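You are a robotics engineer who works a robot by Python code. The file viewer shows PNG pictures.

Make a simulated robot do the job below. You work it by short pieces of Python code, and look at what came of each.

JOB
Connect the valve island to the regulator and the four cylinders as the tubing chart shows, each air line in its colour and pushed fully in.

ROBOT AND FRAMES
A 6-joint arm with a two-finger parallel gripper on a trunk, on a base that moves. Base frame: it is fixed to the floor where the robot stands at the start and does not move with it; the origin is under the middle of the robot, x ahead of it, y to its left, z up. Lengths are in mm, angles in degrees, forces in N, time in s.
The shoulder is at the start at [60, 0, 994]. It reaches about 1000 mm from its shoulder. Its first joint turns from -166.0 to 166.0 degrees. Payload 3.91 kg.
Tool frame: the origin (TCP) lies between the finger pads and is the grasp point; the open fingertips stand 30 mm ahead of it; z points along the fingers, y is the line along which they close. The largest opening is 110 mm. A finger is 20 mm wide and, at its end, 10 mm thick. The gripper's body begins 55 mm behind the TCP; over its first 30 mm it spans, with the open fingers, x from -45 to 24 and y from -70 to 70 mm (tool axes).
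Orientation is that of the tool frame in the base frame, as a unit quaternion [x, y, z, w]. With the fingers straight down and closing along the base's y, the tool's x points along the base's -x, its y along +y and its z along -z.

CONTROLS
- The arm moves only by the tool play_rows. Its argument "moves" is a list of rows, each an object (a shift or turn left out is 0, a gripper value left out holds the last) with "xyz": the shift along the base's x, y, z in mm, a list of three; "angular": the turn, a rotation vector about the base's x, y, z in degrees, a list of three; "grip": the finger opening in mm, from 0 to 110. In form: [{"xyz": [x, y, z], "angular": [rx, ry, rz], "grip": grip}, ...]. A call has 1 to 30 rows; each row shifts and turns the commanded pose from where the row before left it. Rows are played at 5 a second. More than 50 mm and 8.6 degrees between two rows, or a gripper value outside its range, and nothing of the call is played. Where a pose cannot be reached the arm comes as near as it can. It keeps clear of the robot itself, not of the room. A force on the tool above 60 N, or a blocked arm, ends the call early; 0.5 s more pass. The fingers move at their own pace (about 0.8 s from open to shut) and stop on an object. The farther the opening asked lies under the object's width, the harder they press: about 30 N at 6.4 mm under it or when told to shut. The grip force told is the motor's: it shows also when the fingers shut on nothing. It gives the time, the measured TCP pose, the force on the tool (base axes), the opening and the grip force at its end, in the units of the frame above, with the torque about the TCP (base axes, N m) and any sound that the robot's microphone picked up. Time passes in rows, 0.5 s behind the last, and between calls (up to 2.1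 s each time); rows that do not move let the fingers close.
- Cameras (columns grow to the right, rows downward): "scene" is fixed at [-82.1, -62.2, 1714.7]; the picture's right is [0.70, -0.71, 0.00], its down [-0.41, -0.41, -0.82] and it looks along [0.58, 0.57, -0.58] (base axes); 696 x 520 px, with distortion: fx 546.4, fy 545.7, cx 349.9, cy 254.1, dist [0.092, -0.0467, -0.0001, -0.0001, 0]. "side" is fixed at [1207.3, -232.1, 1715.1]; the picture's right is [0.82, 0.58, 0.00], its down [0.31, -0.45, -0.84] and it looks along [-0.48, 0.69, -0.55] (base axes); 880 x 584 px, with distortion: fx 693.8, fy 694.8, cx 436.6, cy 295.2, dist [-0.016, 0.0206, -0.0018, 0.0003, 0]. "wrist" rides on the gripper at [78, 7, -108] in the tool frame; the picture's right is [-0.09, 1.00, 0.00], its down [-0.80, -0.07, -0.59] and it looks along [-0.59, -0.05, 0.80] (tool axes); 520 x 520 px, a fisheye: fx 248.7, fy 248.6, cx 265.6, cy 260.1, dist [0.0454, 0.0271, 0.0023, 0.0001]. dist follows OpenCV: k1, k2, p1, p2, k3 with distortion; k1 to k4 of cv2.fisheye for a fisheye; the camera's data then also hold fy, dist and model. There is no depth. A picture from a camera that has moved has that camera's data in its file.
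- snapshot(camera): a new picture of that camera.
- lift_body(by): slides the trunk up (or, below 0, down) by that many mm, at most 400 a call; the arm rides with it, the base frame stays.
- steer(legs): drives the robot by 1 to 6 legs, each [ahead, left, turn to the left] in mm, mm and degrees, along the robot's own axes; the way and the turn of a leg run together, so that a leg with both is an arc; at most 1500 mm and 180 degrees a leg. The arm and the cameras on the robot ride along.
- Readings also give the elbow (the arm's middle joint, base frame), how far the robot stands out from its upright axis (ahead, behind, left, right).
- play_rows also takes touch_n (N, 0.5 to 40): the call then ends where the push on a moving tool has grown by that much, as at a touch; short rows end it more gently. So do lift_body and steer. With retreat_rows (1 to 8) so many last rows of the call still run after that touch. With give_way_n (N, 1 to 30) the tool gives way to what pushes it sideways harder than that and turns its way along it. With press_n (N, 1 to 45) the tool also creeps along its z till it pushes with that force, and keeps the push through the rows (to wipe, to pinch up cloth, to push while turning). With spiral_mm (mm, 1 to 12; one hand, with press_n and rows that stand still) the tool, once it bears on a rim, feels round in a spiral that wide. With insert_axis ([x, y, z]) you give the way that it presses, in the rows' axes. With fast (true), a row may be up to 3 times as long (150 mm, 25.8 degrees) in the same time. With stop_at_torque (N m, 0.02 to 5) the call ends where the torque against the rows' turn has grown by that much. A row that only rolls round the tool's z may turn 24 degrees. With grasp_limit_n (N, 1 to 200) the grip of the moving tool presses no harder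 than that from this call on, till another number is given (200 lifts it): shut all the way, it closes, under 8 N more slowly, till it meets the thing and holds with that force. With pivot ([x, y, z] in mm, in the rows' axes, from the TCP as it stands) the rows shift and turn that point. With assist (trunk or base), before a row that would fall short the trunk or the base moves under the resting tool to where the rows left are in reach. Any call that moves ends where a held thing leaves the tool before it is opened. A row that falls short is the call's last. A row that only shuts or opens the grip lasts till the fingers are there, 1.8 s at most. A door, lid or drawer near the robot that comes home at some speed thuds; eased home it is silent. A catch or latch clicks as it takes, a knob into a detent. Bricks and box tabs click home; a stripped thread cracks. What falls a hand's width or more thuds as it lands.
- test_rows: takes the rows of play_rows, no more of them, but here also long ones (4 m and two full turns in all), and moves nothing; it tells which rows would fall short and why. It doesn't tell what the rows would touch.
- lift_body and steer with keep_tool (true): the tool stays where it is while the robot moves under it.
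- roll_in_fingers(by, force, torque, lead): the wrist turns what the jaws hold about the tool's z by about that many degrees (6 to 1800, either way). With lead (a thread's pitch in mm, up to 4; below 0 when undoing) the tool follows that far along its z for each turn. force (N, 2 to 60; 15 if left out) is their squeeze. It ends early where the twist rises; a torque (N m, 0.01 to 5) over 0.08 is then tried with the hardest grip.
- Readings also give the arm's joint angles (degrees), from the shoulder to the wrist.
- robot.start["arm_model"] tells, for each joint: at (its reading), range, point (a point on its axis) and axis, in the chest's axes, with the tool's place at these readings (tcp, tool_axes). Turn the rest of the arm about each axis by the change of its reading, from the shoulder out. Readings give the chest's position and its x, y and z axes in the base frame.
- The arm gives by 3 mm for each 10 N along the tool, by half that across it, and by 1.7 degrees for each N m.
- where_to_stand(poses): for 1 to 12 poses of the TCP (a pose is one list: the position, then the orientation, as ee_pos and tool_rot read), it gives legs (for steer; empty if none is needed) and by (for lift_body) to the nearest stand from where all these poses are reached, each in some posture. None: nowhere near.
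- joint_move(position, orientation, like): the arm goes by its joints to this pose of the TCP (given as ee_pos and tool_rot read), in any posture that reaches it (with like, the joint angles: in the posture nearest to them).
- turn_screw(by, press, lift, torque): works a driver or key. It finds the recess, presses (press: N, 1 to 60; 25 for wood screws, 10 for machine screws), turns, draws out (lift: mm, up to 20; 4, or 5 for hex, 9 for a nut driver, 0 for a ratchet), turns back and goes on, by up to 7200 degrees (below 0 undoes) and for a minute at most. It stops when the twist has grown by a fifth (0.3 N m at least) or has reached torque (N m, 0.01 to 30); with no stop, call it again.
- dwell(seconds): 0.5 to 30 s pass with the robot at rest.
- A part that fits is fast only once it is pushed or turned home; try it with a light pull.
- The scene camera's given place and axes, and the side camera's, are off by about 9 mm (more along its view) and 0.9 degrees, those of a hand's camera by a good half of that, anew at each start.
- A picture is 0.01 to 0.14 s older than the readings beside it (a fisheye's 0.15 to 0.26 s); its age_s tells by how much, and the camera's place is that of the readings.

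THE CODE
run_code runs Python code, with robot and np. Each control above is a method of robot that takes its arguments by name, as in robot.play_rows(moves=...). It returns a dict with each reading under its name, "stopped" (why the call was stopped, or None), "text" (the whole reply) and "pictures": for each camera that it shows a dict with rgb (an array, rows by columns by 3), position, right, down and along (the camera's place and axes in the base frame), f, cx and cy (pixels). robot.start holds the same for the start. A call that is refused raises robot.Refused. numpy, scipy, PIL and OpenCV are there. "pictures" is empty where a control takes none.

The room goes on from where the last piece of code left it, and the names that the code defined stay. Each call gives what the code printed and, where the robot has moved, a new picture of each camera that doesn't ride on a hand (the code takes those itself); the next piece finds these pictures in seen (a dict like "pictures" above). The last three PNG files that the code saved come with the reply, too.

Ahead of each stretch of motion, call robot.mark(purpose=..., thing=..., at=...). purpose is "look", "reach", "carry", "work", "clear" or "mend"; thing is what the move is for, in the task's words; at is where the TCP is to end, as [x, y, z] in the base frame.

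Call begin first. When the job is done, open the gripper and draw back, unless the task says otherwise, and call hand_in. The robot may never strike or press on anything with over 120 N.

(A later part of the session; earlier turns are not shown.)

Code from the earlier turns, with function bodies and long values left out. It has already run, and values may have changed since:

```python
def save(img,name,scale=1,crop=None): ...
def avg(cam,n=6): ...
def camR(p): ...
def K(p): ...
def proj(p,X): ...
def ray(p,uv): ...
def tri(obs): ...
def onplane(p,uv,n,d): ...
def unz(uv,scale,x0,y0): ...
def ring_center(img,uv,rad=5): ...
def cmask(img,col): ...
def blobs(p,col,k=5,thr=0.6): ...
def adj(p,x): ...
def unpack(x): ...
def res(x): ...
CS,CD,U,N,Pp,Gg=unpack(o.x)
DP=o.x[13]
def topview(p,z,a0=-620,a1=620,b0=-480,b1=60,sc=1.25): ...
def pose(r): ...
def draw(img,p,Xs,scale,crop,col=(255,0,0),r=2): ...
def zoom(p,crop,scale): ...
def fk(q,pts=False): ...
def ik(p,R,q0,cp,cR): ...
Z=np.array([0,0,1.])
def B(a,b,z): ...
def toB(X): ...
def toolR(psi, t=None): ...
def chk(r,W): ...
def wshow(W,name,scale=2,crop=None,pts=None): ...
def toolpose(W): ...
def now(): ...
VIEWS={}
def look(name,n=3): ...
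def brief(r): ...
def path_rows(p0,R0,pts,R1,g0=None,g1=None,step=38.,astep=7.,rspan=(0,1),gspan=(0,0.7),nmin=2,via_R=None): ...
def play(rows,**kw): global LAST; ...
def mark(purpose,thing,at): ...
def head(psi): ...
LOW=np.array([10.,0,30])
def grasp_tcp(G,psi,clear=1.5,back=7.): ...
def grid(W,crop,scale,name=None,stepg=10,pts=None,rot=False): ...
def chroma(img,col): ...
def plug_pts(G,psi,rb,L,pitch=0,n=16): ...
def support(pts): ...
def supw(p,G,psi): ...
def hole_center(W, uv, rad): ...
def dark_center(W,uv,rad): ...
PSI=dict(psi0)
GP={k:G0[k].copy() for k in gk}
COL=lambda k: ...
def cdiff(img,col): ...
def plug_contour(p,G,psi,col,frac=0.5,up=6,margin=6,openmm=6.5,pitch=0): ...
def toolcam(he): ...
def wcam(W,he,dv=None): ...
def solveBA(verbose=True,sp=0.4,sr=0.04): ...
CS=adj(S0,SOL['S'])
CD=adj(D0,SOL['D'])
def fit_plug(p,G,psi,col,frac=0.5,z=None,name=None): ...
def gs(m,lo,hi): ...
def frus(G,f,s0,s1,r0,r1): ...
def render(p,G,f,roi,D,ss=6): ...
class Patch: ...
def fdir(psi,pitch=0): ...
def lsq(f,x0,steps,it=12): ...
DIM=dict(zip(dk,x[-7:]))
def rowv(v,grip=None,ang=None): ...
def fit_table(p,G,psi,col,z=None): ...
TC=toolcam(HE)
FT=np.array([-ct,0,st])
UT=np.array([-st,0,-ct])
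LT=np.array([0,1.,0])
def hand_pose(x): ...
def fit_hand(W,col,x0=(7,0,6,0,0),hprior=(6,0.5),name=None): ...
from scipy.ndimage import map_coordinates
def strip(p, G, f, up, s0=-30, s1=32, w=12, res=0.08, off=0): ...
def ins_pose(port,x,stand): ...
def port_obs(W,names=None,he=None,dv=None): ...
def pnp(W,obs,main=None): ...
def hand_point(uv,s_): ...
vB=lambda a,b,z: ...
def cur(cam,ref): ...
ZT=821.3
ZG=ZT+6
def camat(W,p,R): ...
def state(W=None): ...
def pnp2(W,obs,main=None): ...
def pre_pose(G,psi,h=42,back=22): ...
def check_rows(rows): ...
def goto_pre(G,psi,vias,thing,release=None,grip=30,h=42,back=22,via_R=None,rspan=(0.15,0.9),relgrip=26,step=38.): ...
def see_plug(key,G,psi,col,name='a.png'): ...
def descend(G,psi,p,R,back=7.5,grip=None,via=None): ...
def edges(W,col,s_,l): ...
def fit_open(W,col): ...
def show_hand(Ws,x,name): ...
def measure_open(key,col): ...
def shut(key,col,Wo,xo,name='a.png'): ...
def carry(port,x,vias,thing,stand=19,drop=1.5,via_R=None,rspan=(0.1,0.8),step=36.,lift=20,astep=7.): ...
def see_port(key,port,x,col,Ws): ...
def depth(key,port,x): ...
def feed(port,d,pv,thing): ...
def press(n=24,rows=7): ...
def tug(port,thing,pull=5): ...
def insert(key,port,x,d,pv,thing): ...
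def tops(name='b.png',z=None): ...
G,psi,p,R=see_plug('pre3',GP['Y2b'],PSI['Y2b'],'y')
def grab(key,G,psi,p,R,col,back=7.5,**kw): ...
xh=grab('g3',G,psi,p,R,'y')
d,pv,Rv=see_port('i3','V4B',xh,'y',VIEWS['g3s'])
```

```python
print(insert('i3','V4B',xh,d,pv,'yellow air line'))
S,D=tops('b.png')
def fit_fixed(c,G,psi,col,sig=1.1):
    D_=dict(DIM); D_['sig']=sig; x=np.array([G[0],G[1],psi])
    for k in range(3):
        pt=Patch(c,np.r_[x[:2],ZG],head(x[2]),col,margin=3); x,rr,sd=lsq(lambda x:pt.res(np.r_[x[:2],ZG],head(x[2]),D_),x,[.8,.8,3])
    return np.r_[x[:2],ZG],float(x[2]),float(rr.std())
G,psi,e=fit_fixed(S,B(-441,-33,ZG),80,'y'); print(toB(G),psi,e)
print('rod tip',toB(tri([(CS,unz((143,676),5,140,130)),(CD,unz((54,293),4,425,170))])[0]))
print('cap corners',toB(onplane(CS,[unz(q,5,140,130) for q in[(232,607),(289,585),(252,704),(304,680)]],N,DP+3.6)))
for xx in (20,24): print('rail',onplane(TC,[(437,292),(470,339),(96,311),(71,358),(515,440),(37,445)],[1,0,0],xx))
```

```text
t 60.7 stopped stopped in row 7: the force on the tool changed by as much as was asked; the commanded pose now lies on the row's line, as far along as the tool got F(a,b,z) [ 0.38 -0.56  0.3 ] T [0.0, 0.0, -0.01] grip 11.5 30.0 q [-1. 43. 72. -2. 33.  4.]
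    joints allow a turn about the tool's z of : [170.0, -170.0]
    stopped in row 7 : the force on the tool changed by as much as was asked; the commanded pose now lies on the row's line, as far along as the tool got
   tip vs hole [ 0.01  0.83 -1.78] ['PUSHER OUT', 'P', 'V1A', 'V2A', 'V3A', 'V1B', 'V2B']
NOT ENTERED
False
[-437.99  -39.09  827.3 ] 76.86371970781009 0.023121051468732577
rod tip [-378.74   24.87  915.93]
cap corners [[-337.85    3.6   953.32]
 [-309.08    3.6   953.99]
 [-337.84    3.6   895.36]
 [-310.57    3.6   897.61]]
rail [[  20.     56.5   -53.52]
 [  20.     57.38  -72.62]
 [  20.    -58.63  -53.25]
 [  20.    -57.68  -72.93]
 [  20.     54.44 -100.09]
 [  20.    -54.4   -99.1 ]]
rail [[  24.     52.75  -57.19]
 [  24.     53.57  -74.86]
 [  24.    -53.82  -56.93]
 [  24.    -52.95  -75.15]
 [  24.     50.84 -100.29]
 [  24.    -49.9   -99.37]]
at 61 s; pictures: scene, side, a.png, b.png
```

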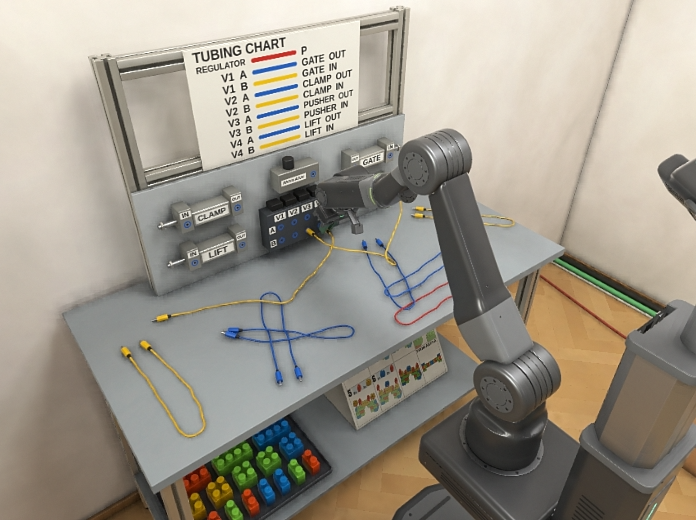

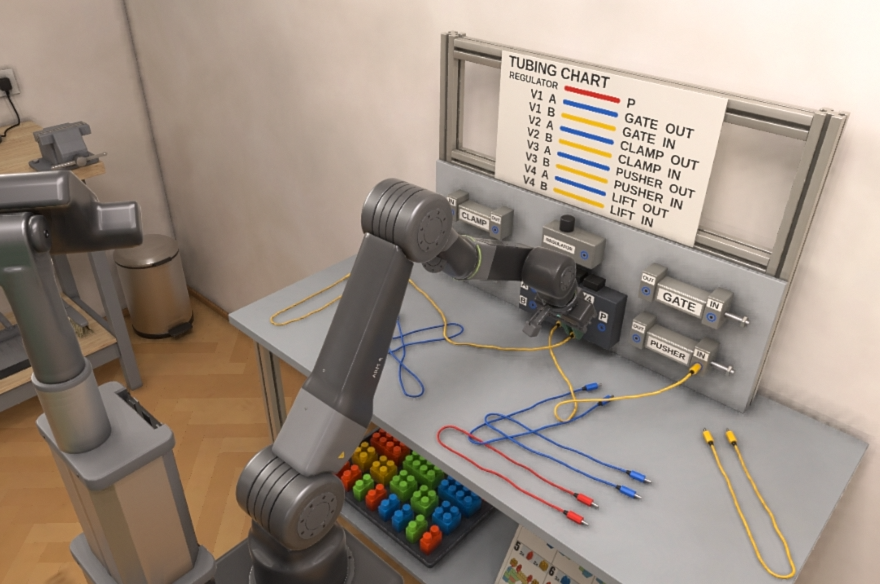

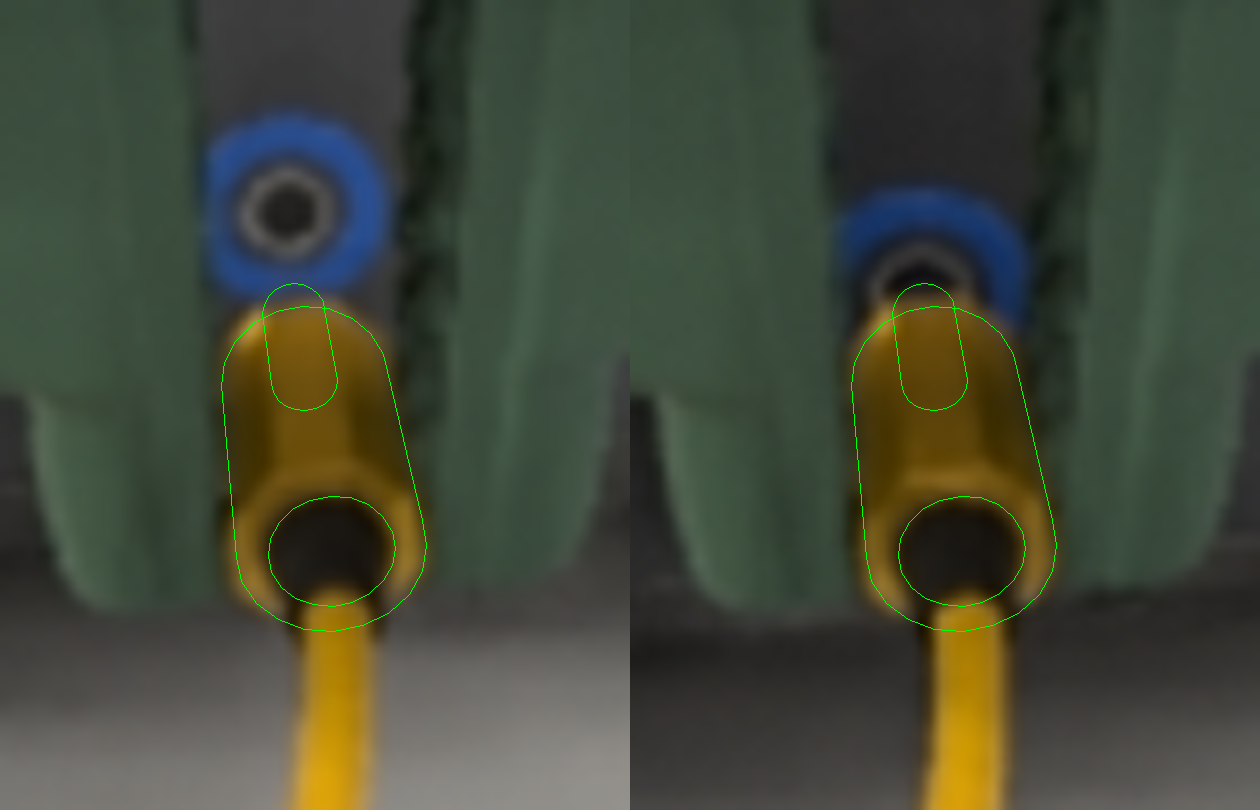

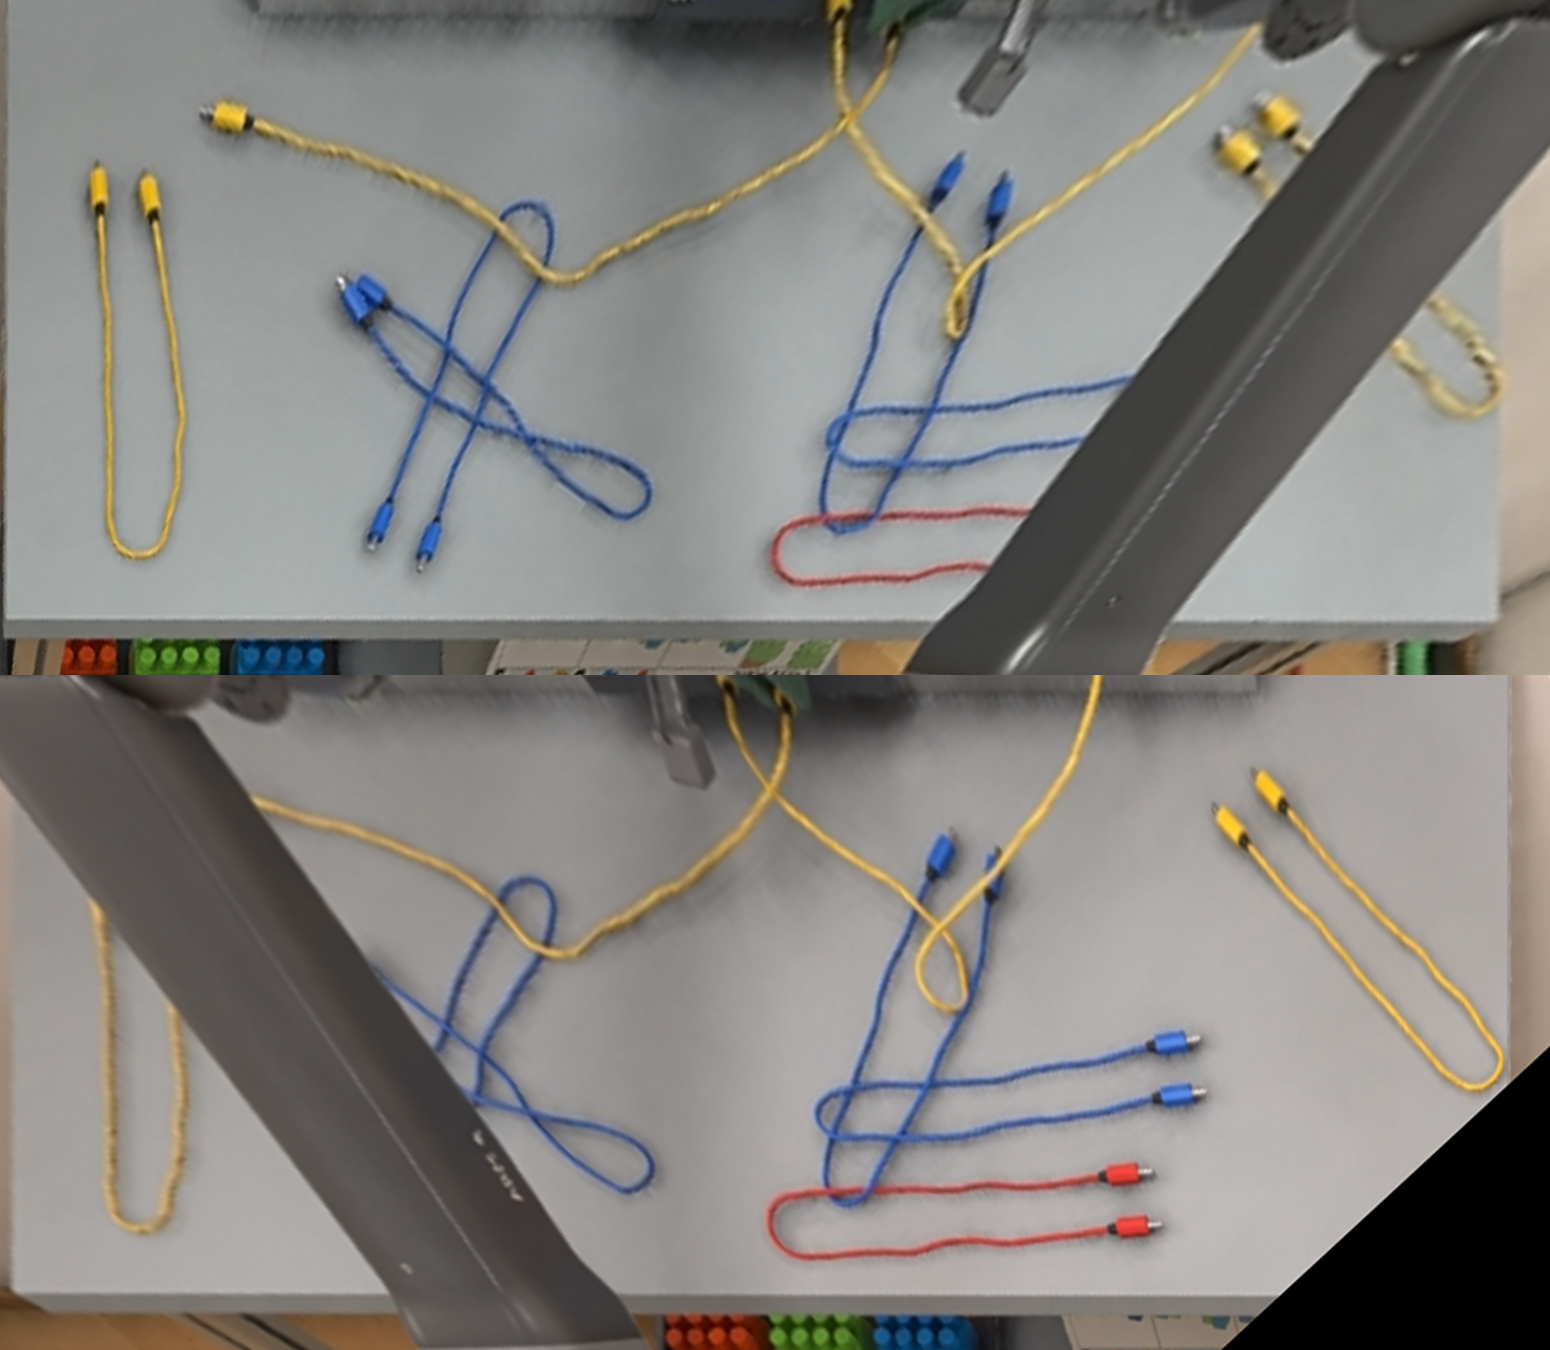

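```python
def finish(key,port,x,thing):
    dd=depth(key+'f',port,x)
    if dd[1]<3: print('NOT ENTERED'); show_hand([VIEWS[key],VIEWS[key+'f']],x,'a.png'); return False
    r=press(); dd=depth(key+'p',port,x); snap='snap' in str(r.get('heard'))
    if not snap: print('NO SNAP'); show_hand([VIEWS[key],VIEWS[key+'p']],x,'a.png'); return False
    r=tug(port,thing); dd=depth(key+'t',port,x); show_hand([VIEWS[key+'p'],VIEWS[key+'t']],x,'a.png')
    return np.dot(r['mean force'],N)>2
def insert(key,port,x,d,pv,thing):
    feed(port,d,pv,thing); return finish(key,port,x,thing)
play([rowv(vB(0,0,1.2)),rowv(vB(0,0.5,0.8))]+[rowv(2.0*N)]*6,touch_n=5)
print(finish('i3','V4B',xh,'yellow air line'))
S,D=tops('b.png'); G,psi,e=fit_fixed(S,B(-437,-39,ZG),77,'y'); print(toB(G),psi,e)
```

```text
t 62.2 stopped stopped in row 5: the force on the tool changed by as much as was asked; the commanded pose now lies on the row's line, as far along as the tool got F(a,b,z) [-2.12  2.34 -3.7 ] T [-0.09, 0.01, 0.04] grip 11.5 29.6 q [-1. 43. 71. -2. 34.  3.]
    joints allow a turn about the tool's z of : [170.0, -170.0]
    stopped in row 5 : the force on the tool changed by as much as was asked; the commanded pose now lies on the row's line, as far along as the tool got
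   tip vs hole [-0.16  4.57 -0.92] ['PUSHER OUT', 'P', 'V1A', 'V2A', 'V3A', 'V4A', 'V1B', 'V2B']
t 63.9 stopped None F(a,b,z) [ -1.42 -21.47  -2.4 ] T [-0.59, 0.16, 0.06] grip 11.5 30.0 q [-1. 45. 68. -2. 37.  3.]
    mean force : [-3.62, -12.23, -2.39]
    joints allow a turn about the tool's z of : [170.0, -170.0]
    heard : snap
   tip vs hole [-0.07 12.09 -1.19] ['PUSHER OUT', 'P', 'V1A', 'V2A', 'V3A', 'V4A', 'V1B', 'V2B']
t 64.9 stopped None F(a,b,z) [-1.18  0.55 -3.8 ] T [-0.16, 0.02, 0.03] grip 11.5 29.9 q [-1. 44. 70. -2. 34.  3.]
    mean force : [-0.43, 1.04, -2.53]
    joints allow a turn about the tool's z of : [170.0, -170.0]
   tip vs hole [-0.1  12.04 -0.78] ['PUSHER OUT', 'P', 'V1A', 'V2A', 'V3A', 'V4A', 'V1B', 'V2B']
False
[-434.87  -40.26  827.3 ] 78.38316387726336 0.02158136863064361
at 65 s; pictures: scene, side, a.png, b.png
```

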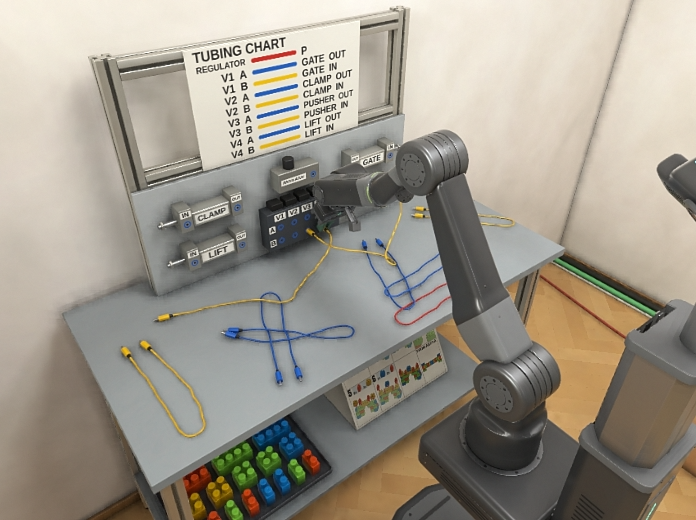

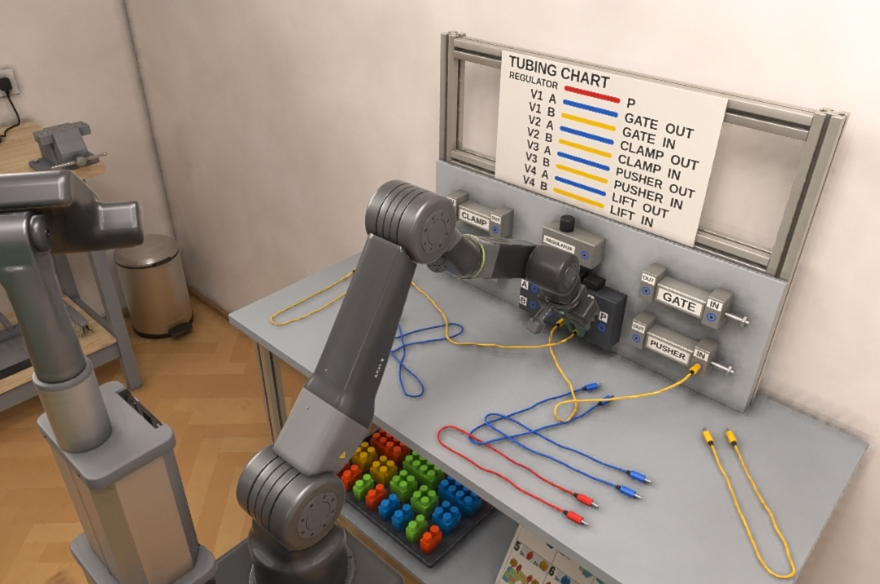

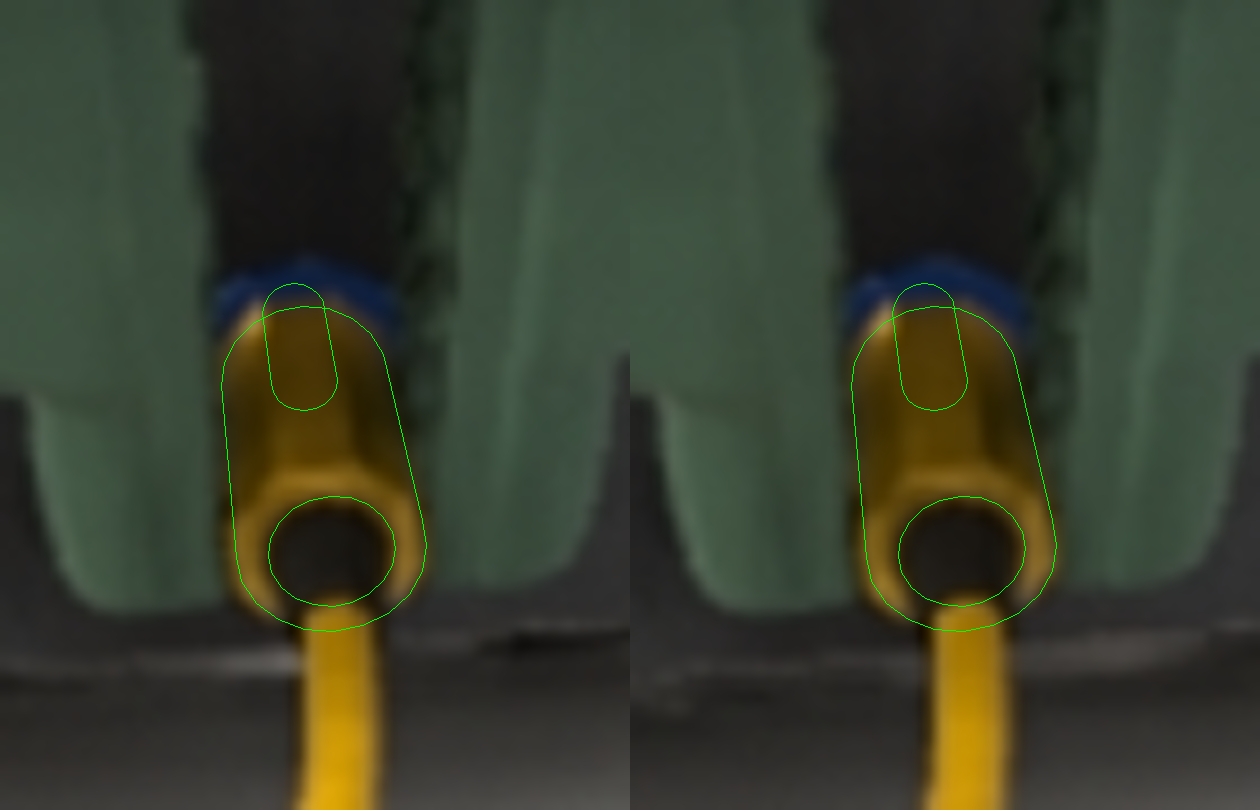

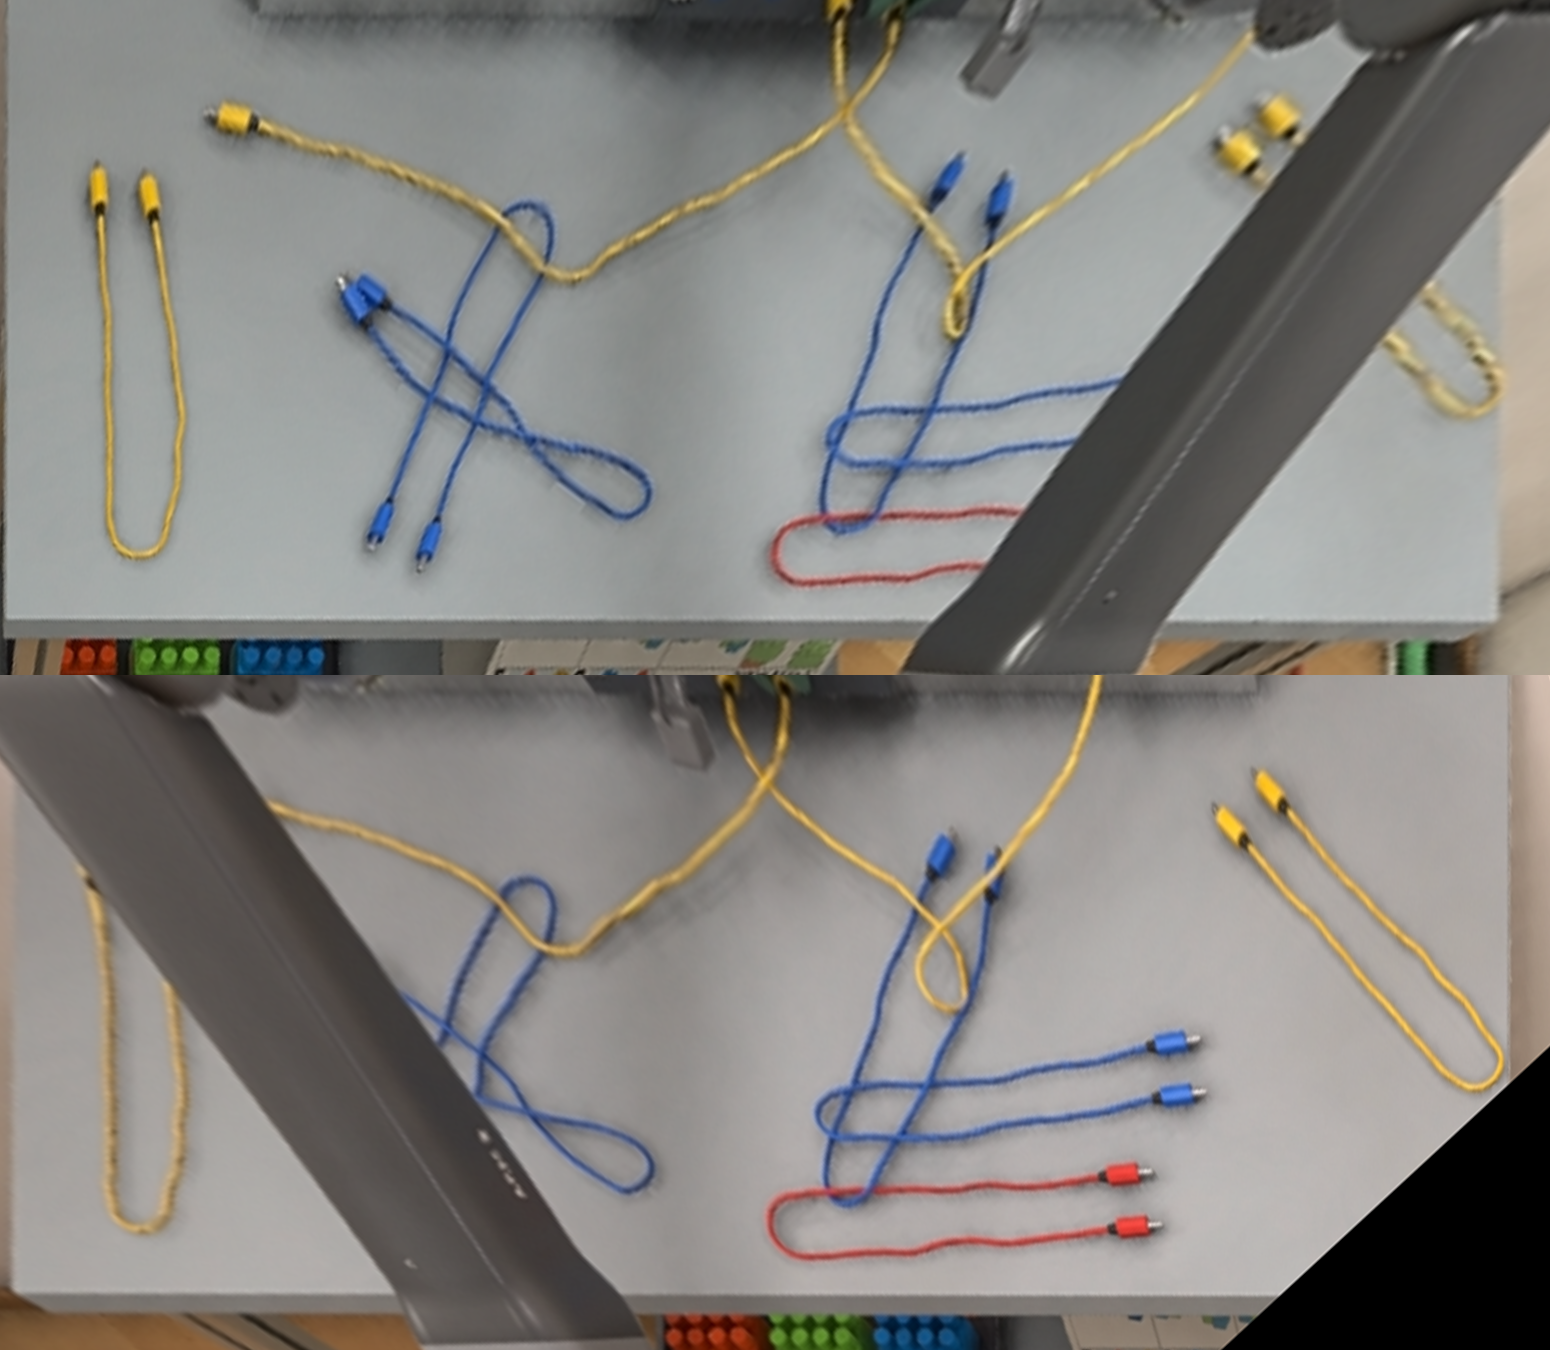

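```python
r=play([rowv(-2.0*N),rowv([0,0,0]),rowv([0,0,0])]); depth('i3u','V4B',xh)
def edges(W,col,s_,l,yaw=0):
    m=cdiff(W['rgb'],col); out=[]; y=np.radians(yaw)
    for ds,h0,sg in((12,12.3,-1),(-12,10.0,1)):
        hh=np.arange(h0-4.5,h0+4.5,0.05); pr=0
        for dl in(-1.2,-.6,0,.6,1.2):
            uv=proj(TC,LOW+(s_+ds*np.cos(y))*FT+(l+dl+ds*np.sin(y))*LT+hh[:,None]*UT); pr=pr+map_coordinates(m,[uv[:,1],uv[:,0]],order=3,prefilter=True)/5
        g=np.clip(sg*np.gradient(pr),0,None); w=np.clip(g-0.5*g.max(),0,None); out.append(float((w*hh).sum()/w.sum()))
    return np.array(out)
def fit_open(W,col,x0=(7.5,0,0.)):
    tc=dict(TC); tc['rgb']=W['rgb']; x=np.array(x0,float); hp=lambda x:hand_pose([x[0],x[1],6,x[2],0])
    for k in range(3):
        pt=Patch(tc,*hp(x),col,margin=6 if k==0 else 3); x,rr,sd=lsq(lambda x:pt.res(*hp(x)),x,[.4,.25,.7])
    return x,rr.std()
def measure_open(key,col,yaw=0):
    Wo=look(key+'o',5); xo,e=fit_open(Wo,col,(7.5,0,yaw)); p,R=state(Wo); print('corner z',round((p+R@LOW)[2],1),'open fit s,l,yaw',xo,round(e,3)); return Wo,xo
def shut(key,col,Wo,xo,name='a.png'):
    play([rowv([0,0,0],grip=0)]); Ws=look(key+'s',5)
    eo=edges(Wo,col,*xo); es=edges(Ws,col,xo[0],-0.2); d=es-eo
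    x=np.array([xo[0],-0.2,6.2+d.mean(),0.2,0.3+np.degrees((d[0]-d[1])/24)]); print('edges',eo,es,'in hand',x)
    show_hand([Wo,Ws],x,name); return x
def grab(key,G,psi,p,R,col,back=7.5,yaw=0,**kw):
    r=descend(G,psi-yaw,p,R,back=back,**kw); Wo,xo=measure_open(key,col,yaw); pz,Rz=state(Wo); z=(pz+Rz@LOW)[2]
    if 5.6<xo[0]<10.8 and abs(xo[1])<4 and r['stopped'] and abs(z-ZT)<2.4: return shut(key,col,Wo,xo)
    print('NOT SHUT'); show_hand([Wo],[xo[0],xo[1],6,xo[2],0],'a.png'); wshow(Wo,'b.png',3,(0,0,520,360))
def carry(port,x,vias,thing,stand=18,drop=1.0,via_R=None,rspan=(0.1,0.8),step=36.,lift=20,astep=7.,run=14):
    pi_,Ri=ins_pose(port,x,stand); pi_=pi_-drop*Z; p,R=state(); off=-(R@LOW+Ri@LOW)/2
    pts=([p+lift*Z-5*(R@FT)] if lift else [])+[B(*v)+off for v in vias]+[pi_-run*N,pi_]
    rows=path_rows(p,R,pts,Ri,step=step,rspan=rspan,via_R=via_R,astep=astep)
    last=np.array(rows[-1]['xyz']); 
    if np.linalg.norm(last)>9: rows[-1]['xyz']=[float(v) for v in last-5*N]; rows.append(rowv(5*N))
    check_rows(rows); mark('carry',thing+' to '+port,pi_+(stand+12)*N); return play(rows)
if np.dot(r['mean force'],N)>2.5:
    GP['Y2a']=G; PSI['Y2a']=psi
    goto_pre(G,65,[(-50,-90,935),(-220,-110,935),(-360,-85,890)],'yellow air line for LIFT IN',release='yellow air line in V4 B',relgrip=28,grip=28,step=44,rspan=(0.2,0.95))
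    G,psi,p,R=see_plug('pre4',GP['Y2a'],PSI['Y2a'],'y'); wshow(VIEWS['pre4'],'b.png',2)
```

```text
t 65.6 stopped None F(a,b,z) [-0.19  5.32 -4.9 ] T [-0.09, 0.01, 0.06] grip 11.5 30.4 q [-1. 44. 70. -2. 34.  3.]
    mean force : [-0.35, 5.29, -3.96]
    joints allow a turn about the tool's z of : [170.0, -170.0]
   tip vs hole [-0.14 11.96 -0.73] ['PUSHER OUT', 'P', 'V1A', 'V2A', 'V3A', 'V4A', 'V1B', 'V2B']
t 67.2 stopped None F(a,b,z) [-0.81 -0.    0.8 ] T [0.02, 0.02, 0.02] grip 27.5 0.0 q [-1. 44. 70. -2. 34.  3.]
    mean force : [-0.08, 0.89, -0.36]
    joints allow a turn about the tool's z of : [170.0, -170.0]
t 71.4 stopped None F(a,b,z) [ 0.67  0.29 -0.4 ] T [0.0, 0.01, 0.02] grip 27.5 0.0 q [-32.  55.  46.  21.  53. -42.]
    joints allow a turn about the tool's z of : [210.0, -130.0]
ports ['LIFT IN'] [-0.35 -0.27 -1.33 -0.01  0.02 -0.  ] plug [-434.09  -38.08  827.3 ] 76.2 err 0.038 moved [0.78 2.18 0.  ]
at 71 s; pictures: scene, side, a.png, b.png
```

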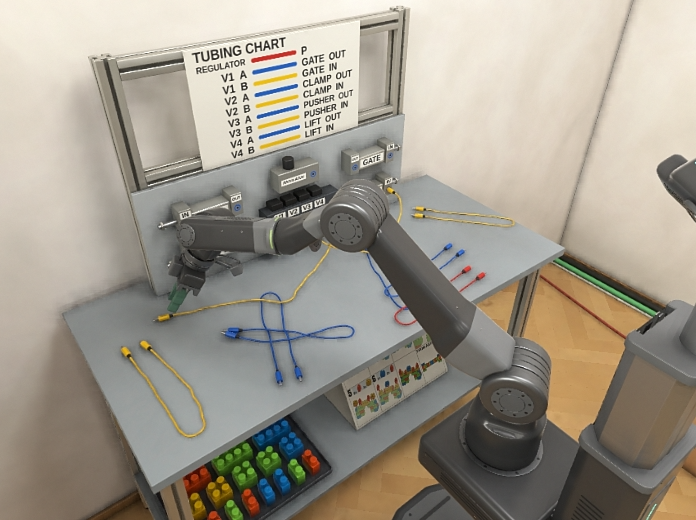

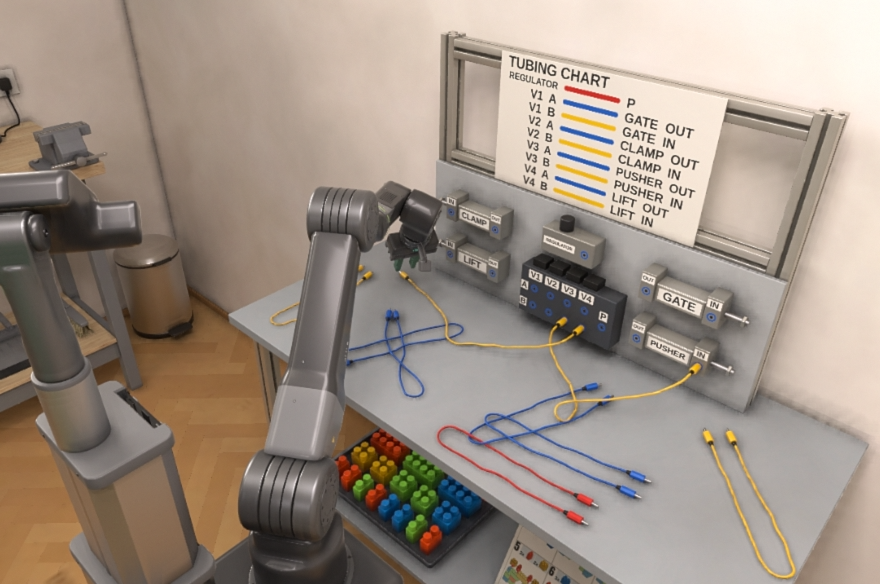

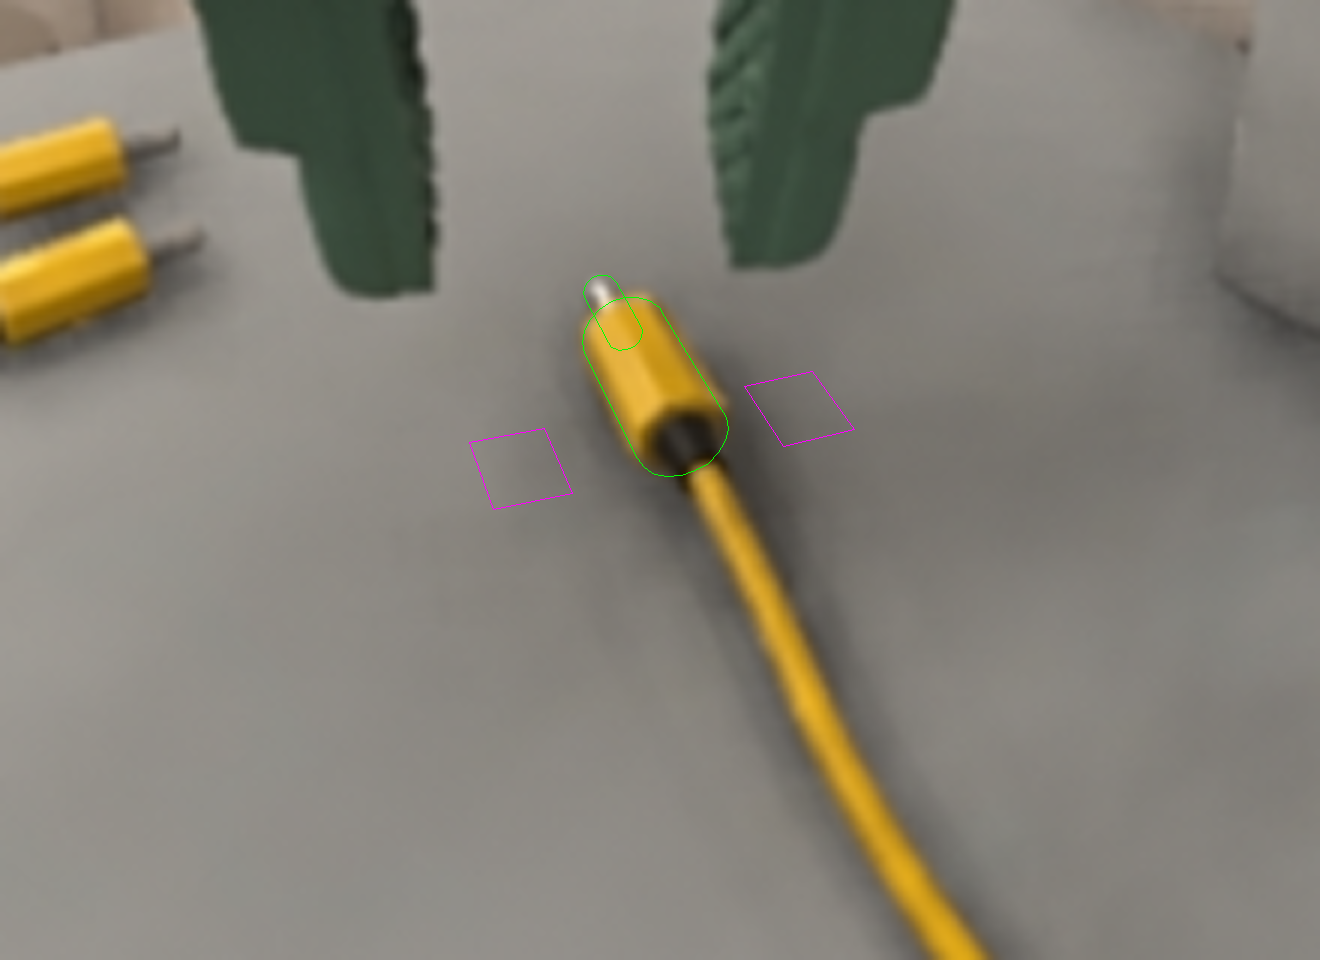

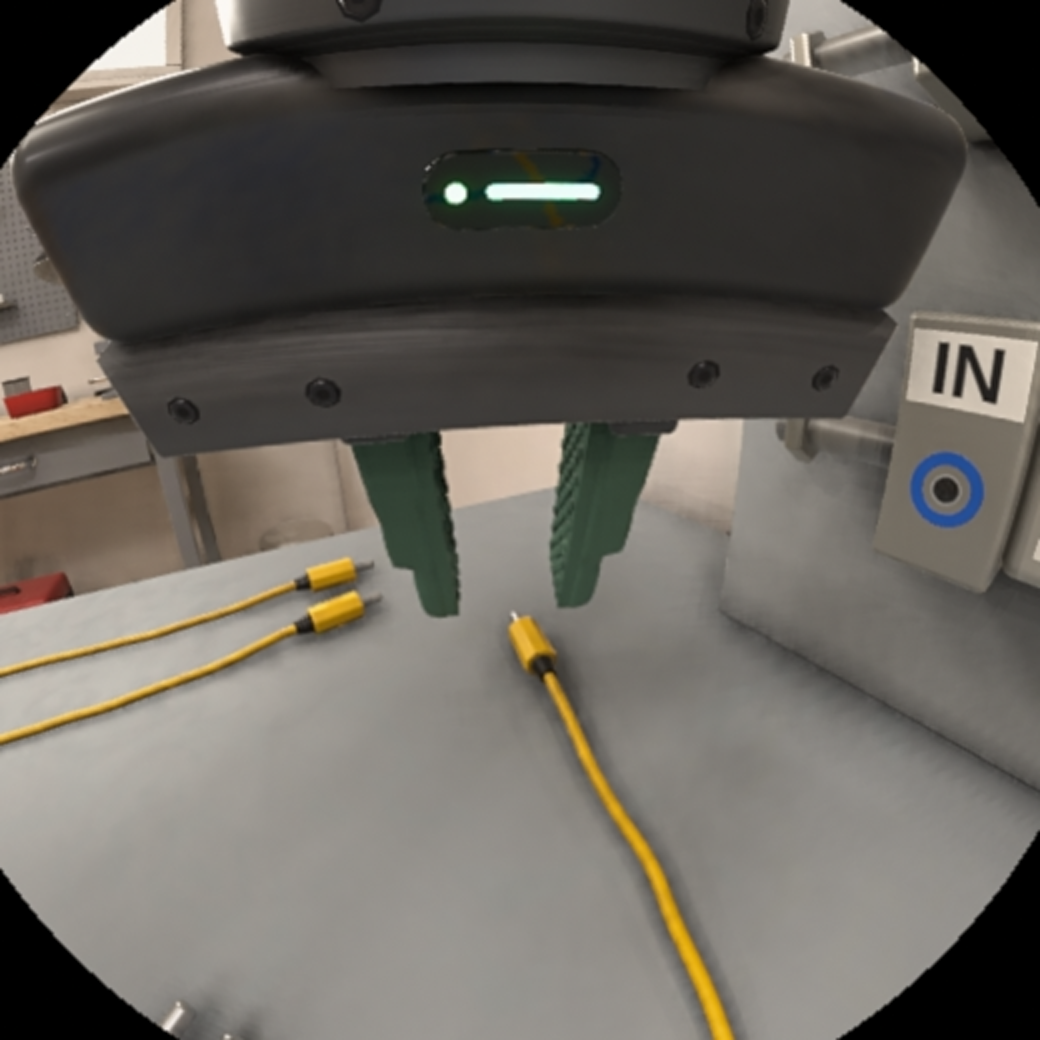

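```python
xh=grab('g4',G,psi,p,R,'y',yaw=psi-66)
```

```text
t 75.3 stopped stopped in row 11: the force on the tool changed by as much as was asked; the commanded pose now lies on the row's line, as far along as the tool got F(a,b,z) [-0.12 -1.43  1.7 ] T [0.02, 0.01, 0.01] grip 27.6 0.1 q [-32.  62.  39.  22.  54. -43.]
    joints allow a turn about the tool's z of : [210.0, -120.0]
    stopped in row 11 : the force on the tool changed by as much as was asked; the commanded pose now lies on the row's line, as far along as the tool got
corner z 820.7 open fit s,l,yaw [ 7.77  3.98 10.38] 0.048
t 76.1 stopped None F(a,b,z) [0.44 0.46 0.2 ] T [0.0, 0.02, 0.02] grip 11.3 29.9 q [-32.  62.  39.  22.  54. -44.]
    mean force : [0.08, -0.74, 0.93]
    joints allow a turn about the tool's z of : [210.0, -120.0]
edges [11.99 10.28] [11.39  9.83] in hand [ 7.77 -0.2   5.67  0.2  -0.06]
at 76 s; pictures: scene, side, a.png
```

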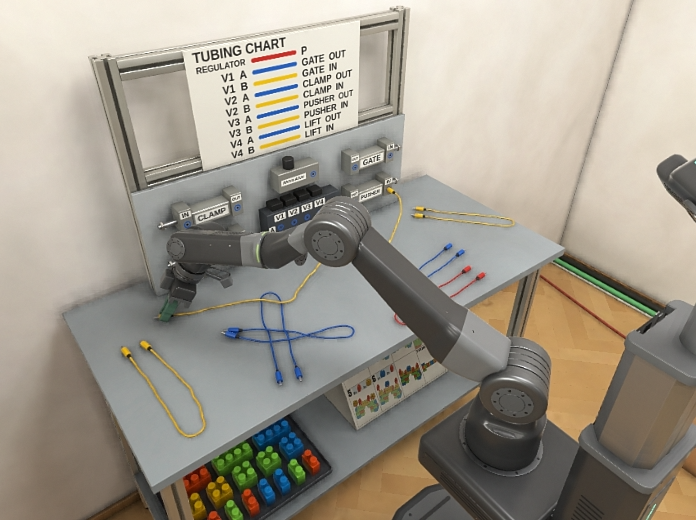

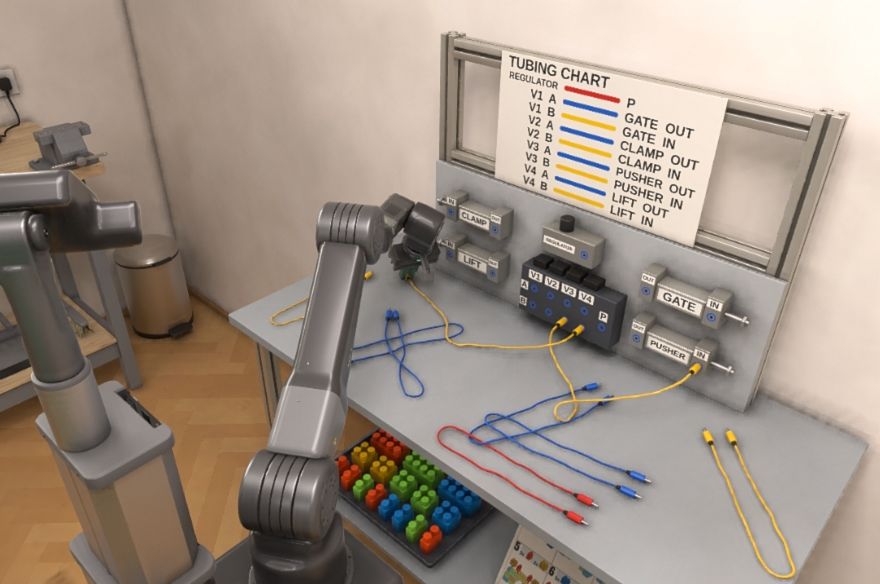

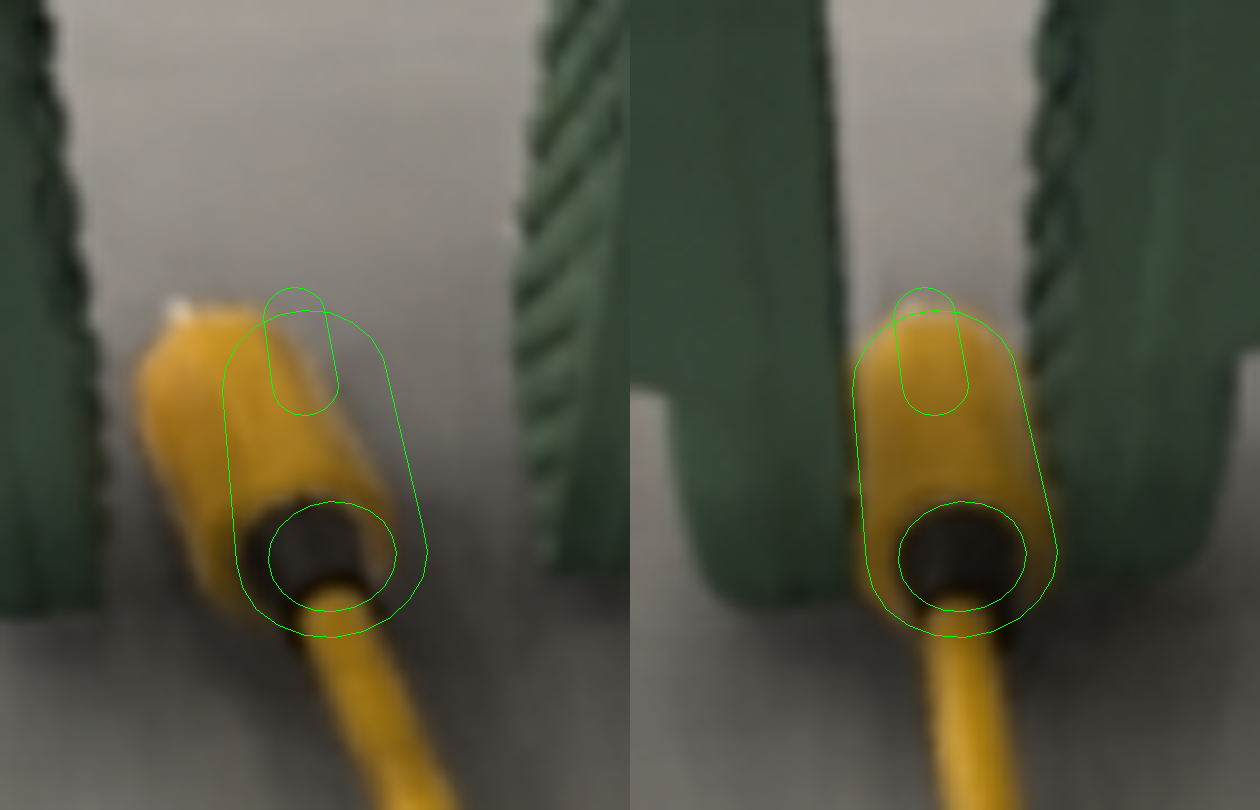

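```python
print('pre4 vs plan',toB(p)-toB(pre_pose(GP['Y2a'],65)[0]))
carry('LIFT IN',xh,[(-410,-75,870),(-355,-88,903)],'yellow air line',step=26,rspan=(0.05,0.8))
sn=[robot.snapshot(camera='wrist')['pictures']['wrist'] for i in range(6)]
print([ (toB(q['position']).round(1).tolist(),q['age_s']) for q in sn]); print([port_obs(q,['LIFT IN']) for q in (sn[0],sn[2],sn[5])])
d,pv,Rv=see_port('i4','LIFT IN',xh,'y',VIEWS['g4s'])
```

```text
pre4 vs plan [-0.6  -8.3   0.85]
t 79.4 stopped None F(a,b,z) [0.17 0.22 0.4 ] T [0.0, 0.01, 0.0] grip 11.3 30.2 q [-36.  49.  59. -25.  48.  49.]
    joints allow a turn about the tool's z of : [120.0, -220.0]
[([-329.9, -177.1, 988.7], 0.195), ([-329.9, -177.1, 988.7], 0.195), ([-329.9, -177.1, 988.7], 0.195), ([-329.9, -177.1, 988.7], 0.195), ([-329.9, -177.1, 988.7], 0.195), ([-329.9, -177.1, 988.7], 0.195)]
[{'LIFT IN': array([274.08, 255.75])}, {'LIFT IN': array([274.11, 255.76])}, {'LIFT IN': array([274.09, 255.77])}]
pnp [ 0.01 -2.33  0.08 -0.01 -0.05 -0.06] {'LIFT IN': [0.0, -0.0], 'LIFT OUT': [-0.2, -0.2], 'V1A': [-0.1, 0.1], 'V2A': [-0.1, 0.2], 'V1B': [-0.0, 0.0], 'V2B': [0.0, -0.0]} 
tip to hole [-2.65 20.83  0.3 ] axis yaw,pitch [0.22 0.17] edges then/now [11.39  9.83] [12.17  9.5 ]
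at 79 s; pictures: scene, side, a.png, b.png
```

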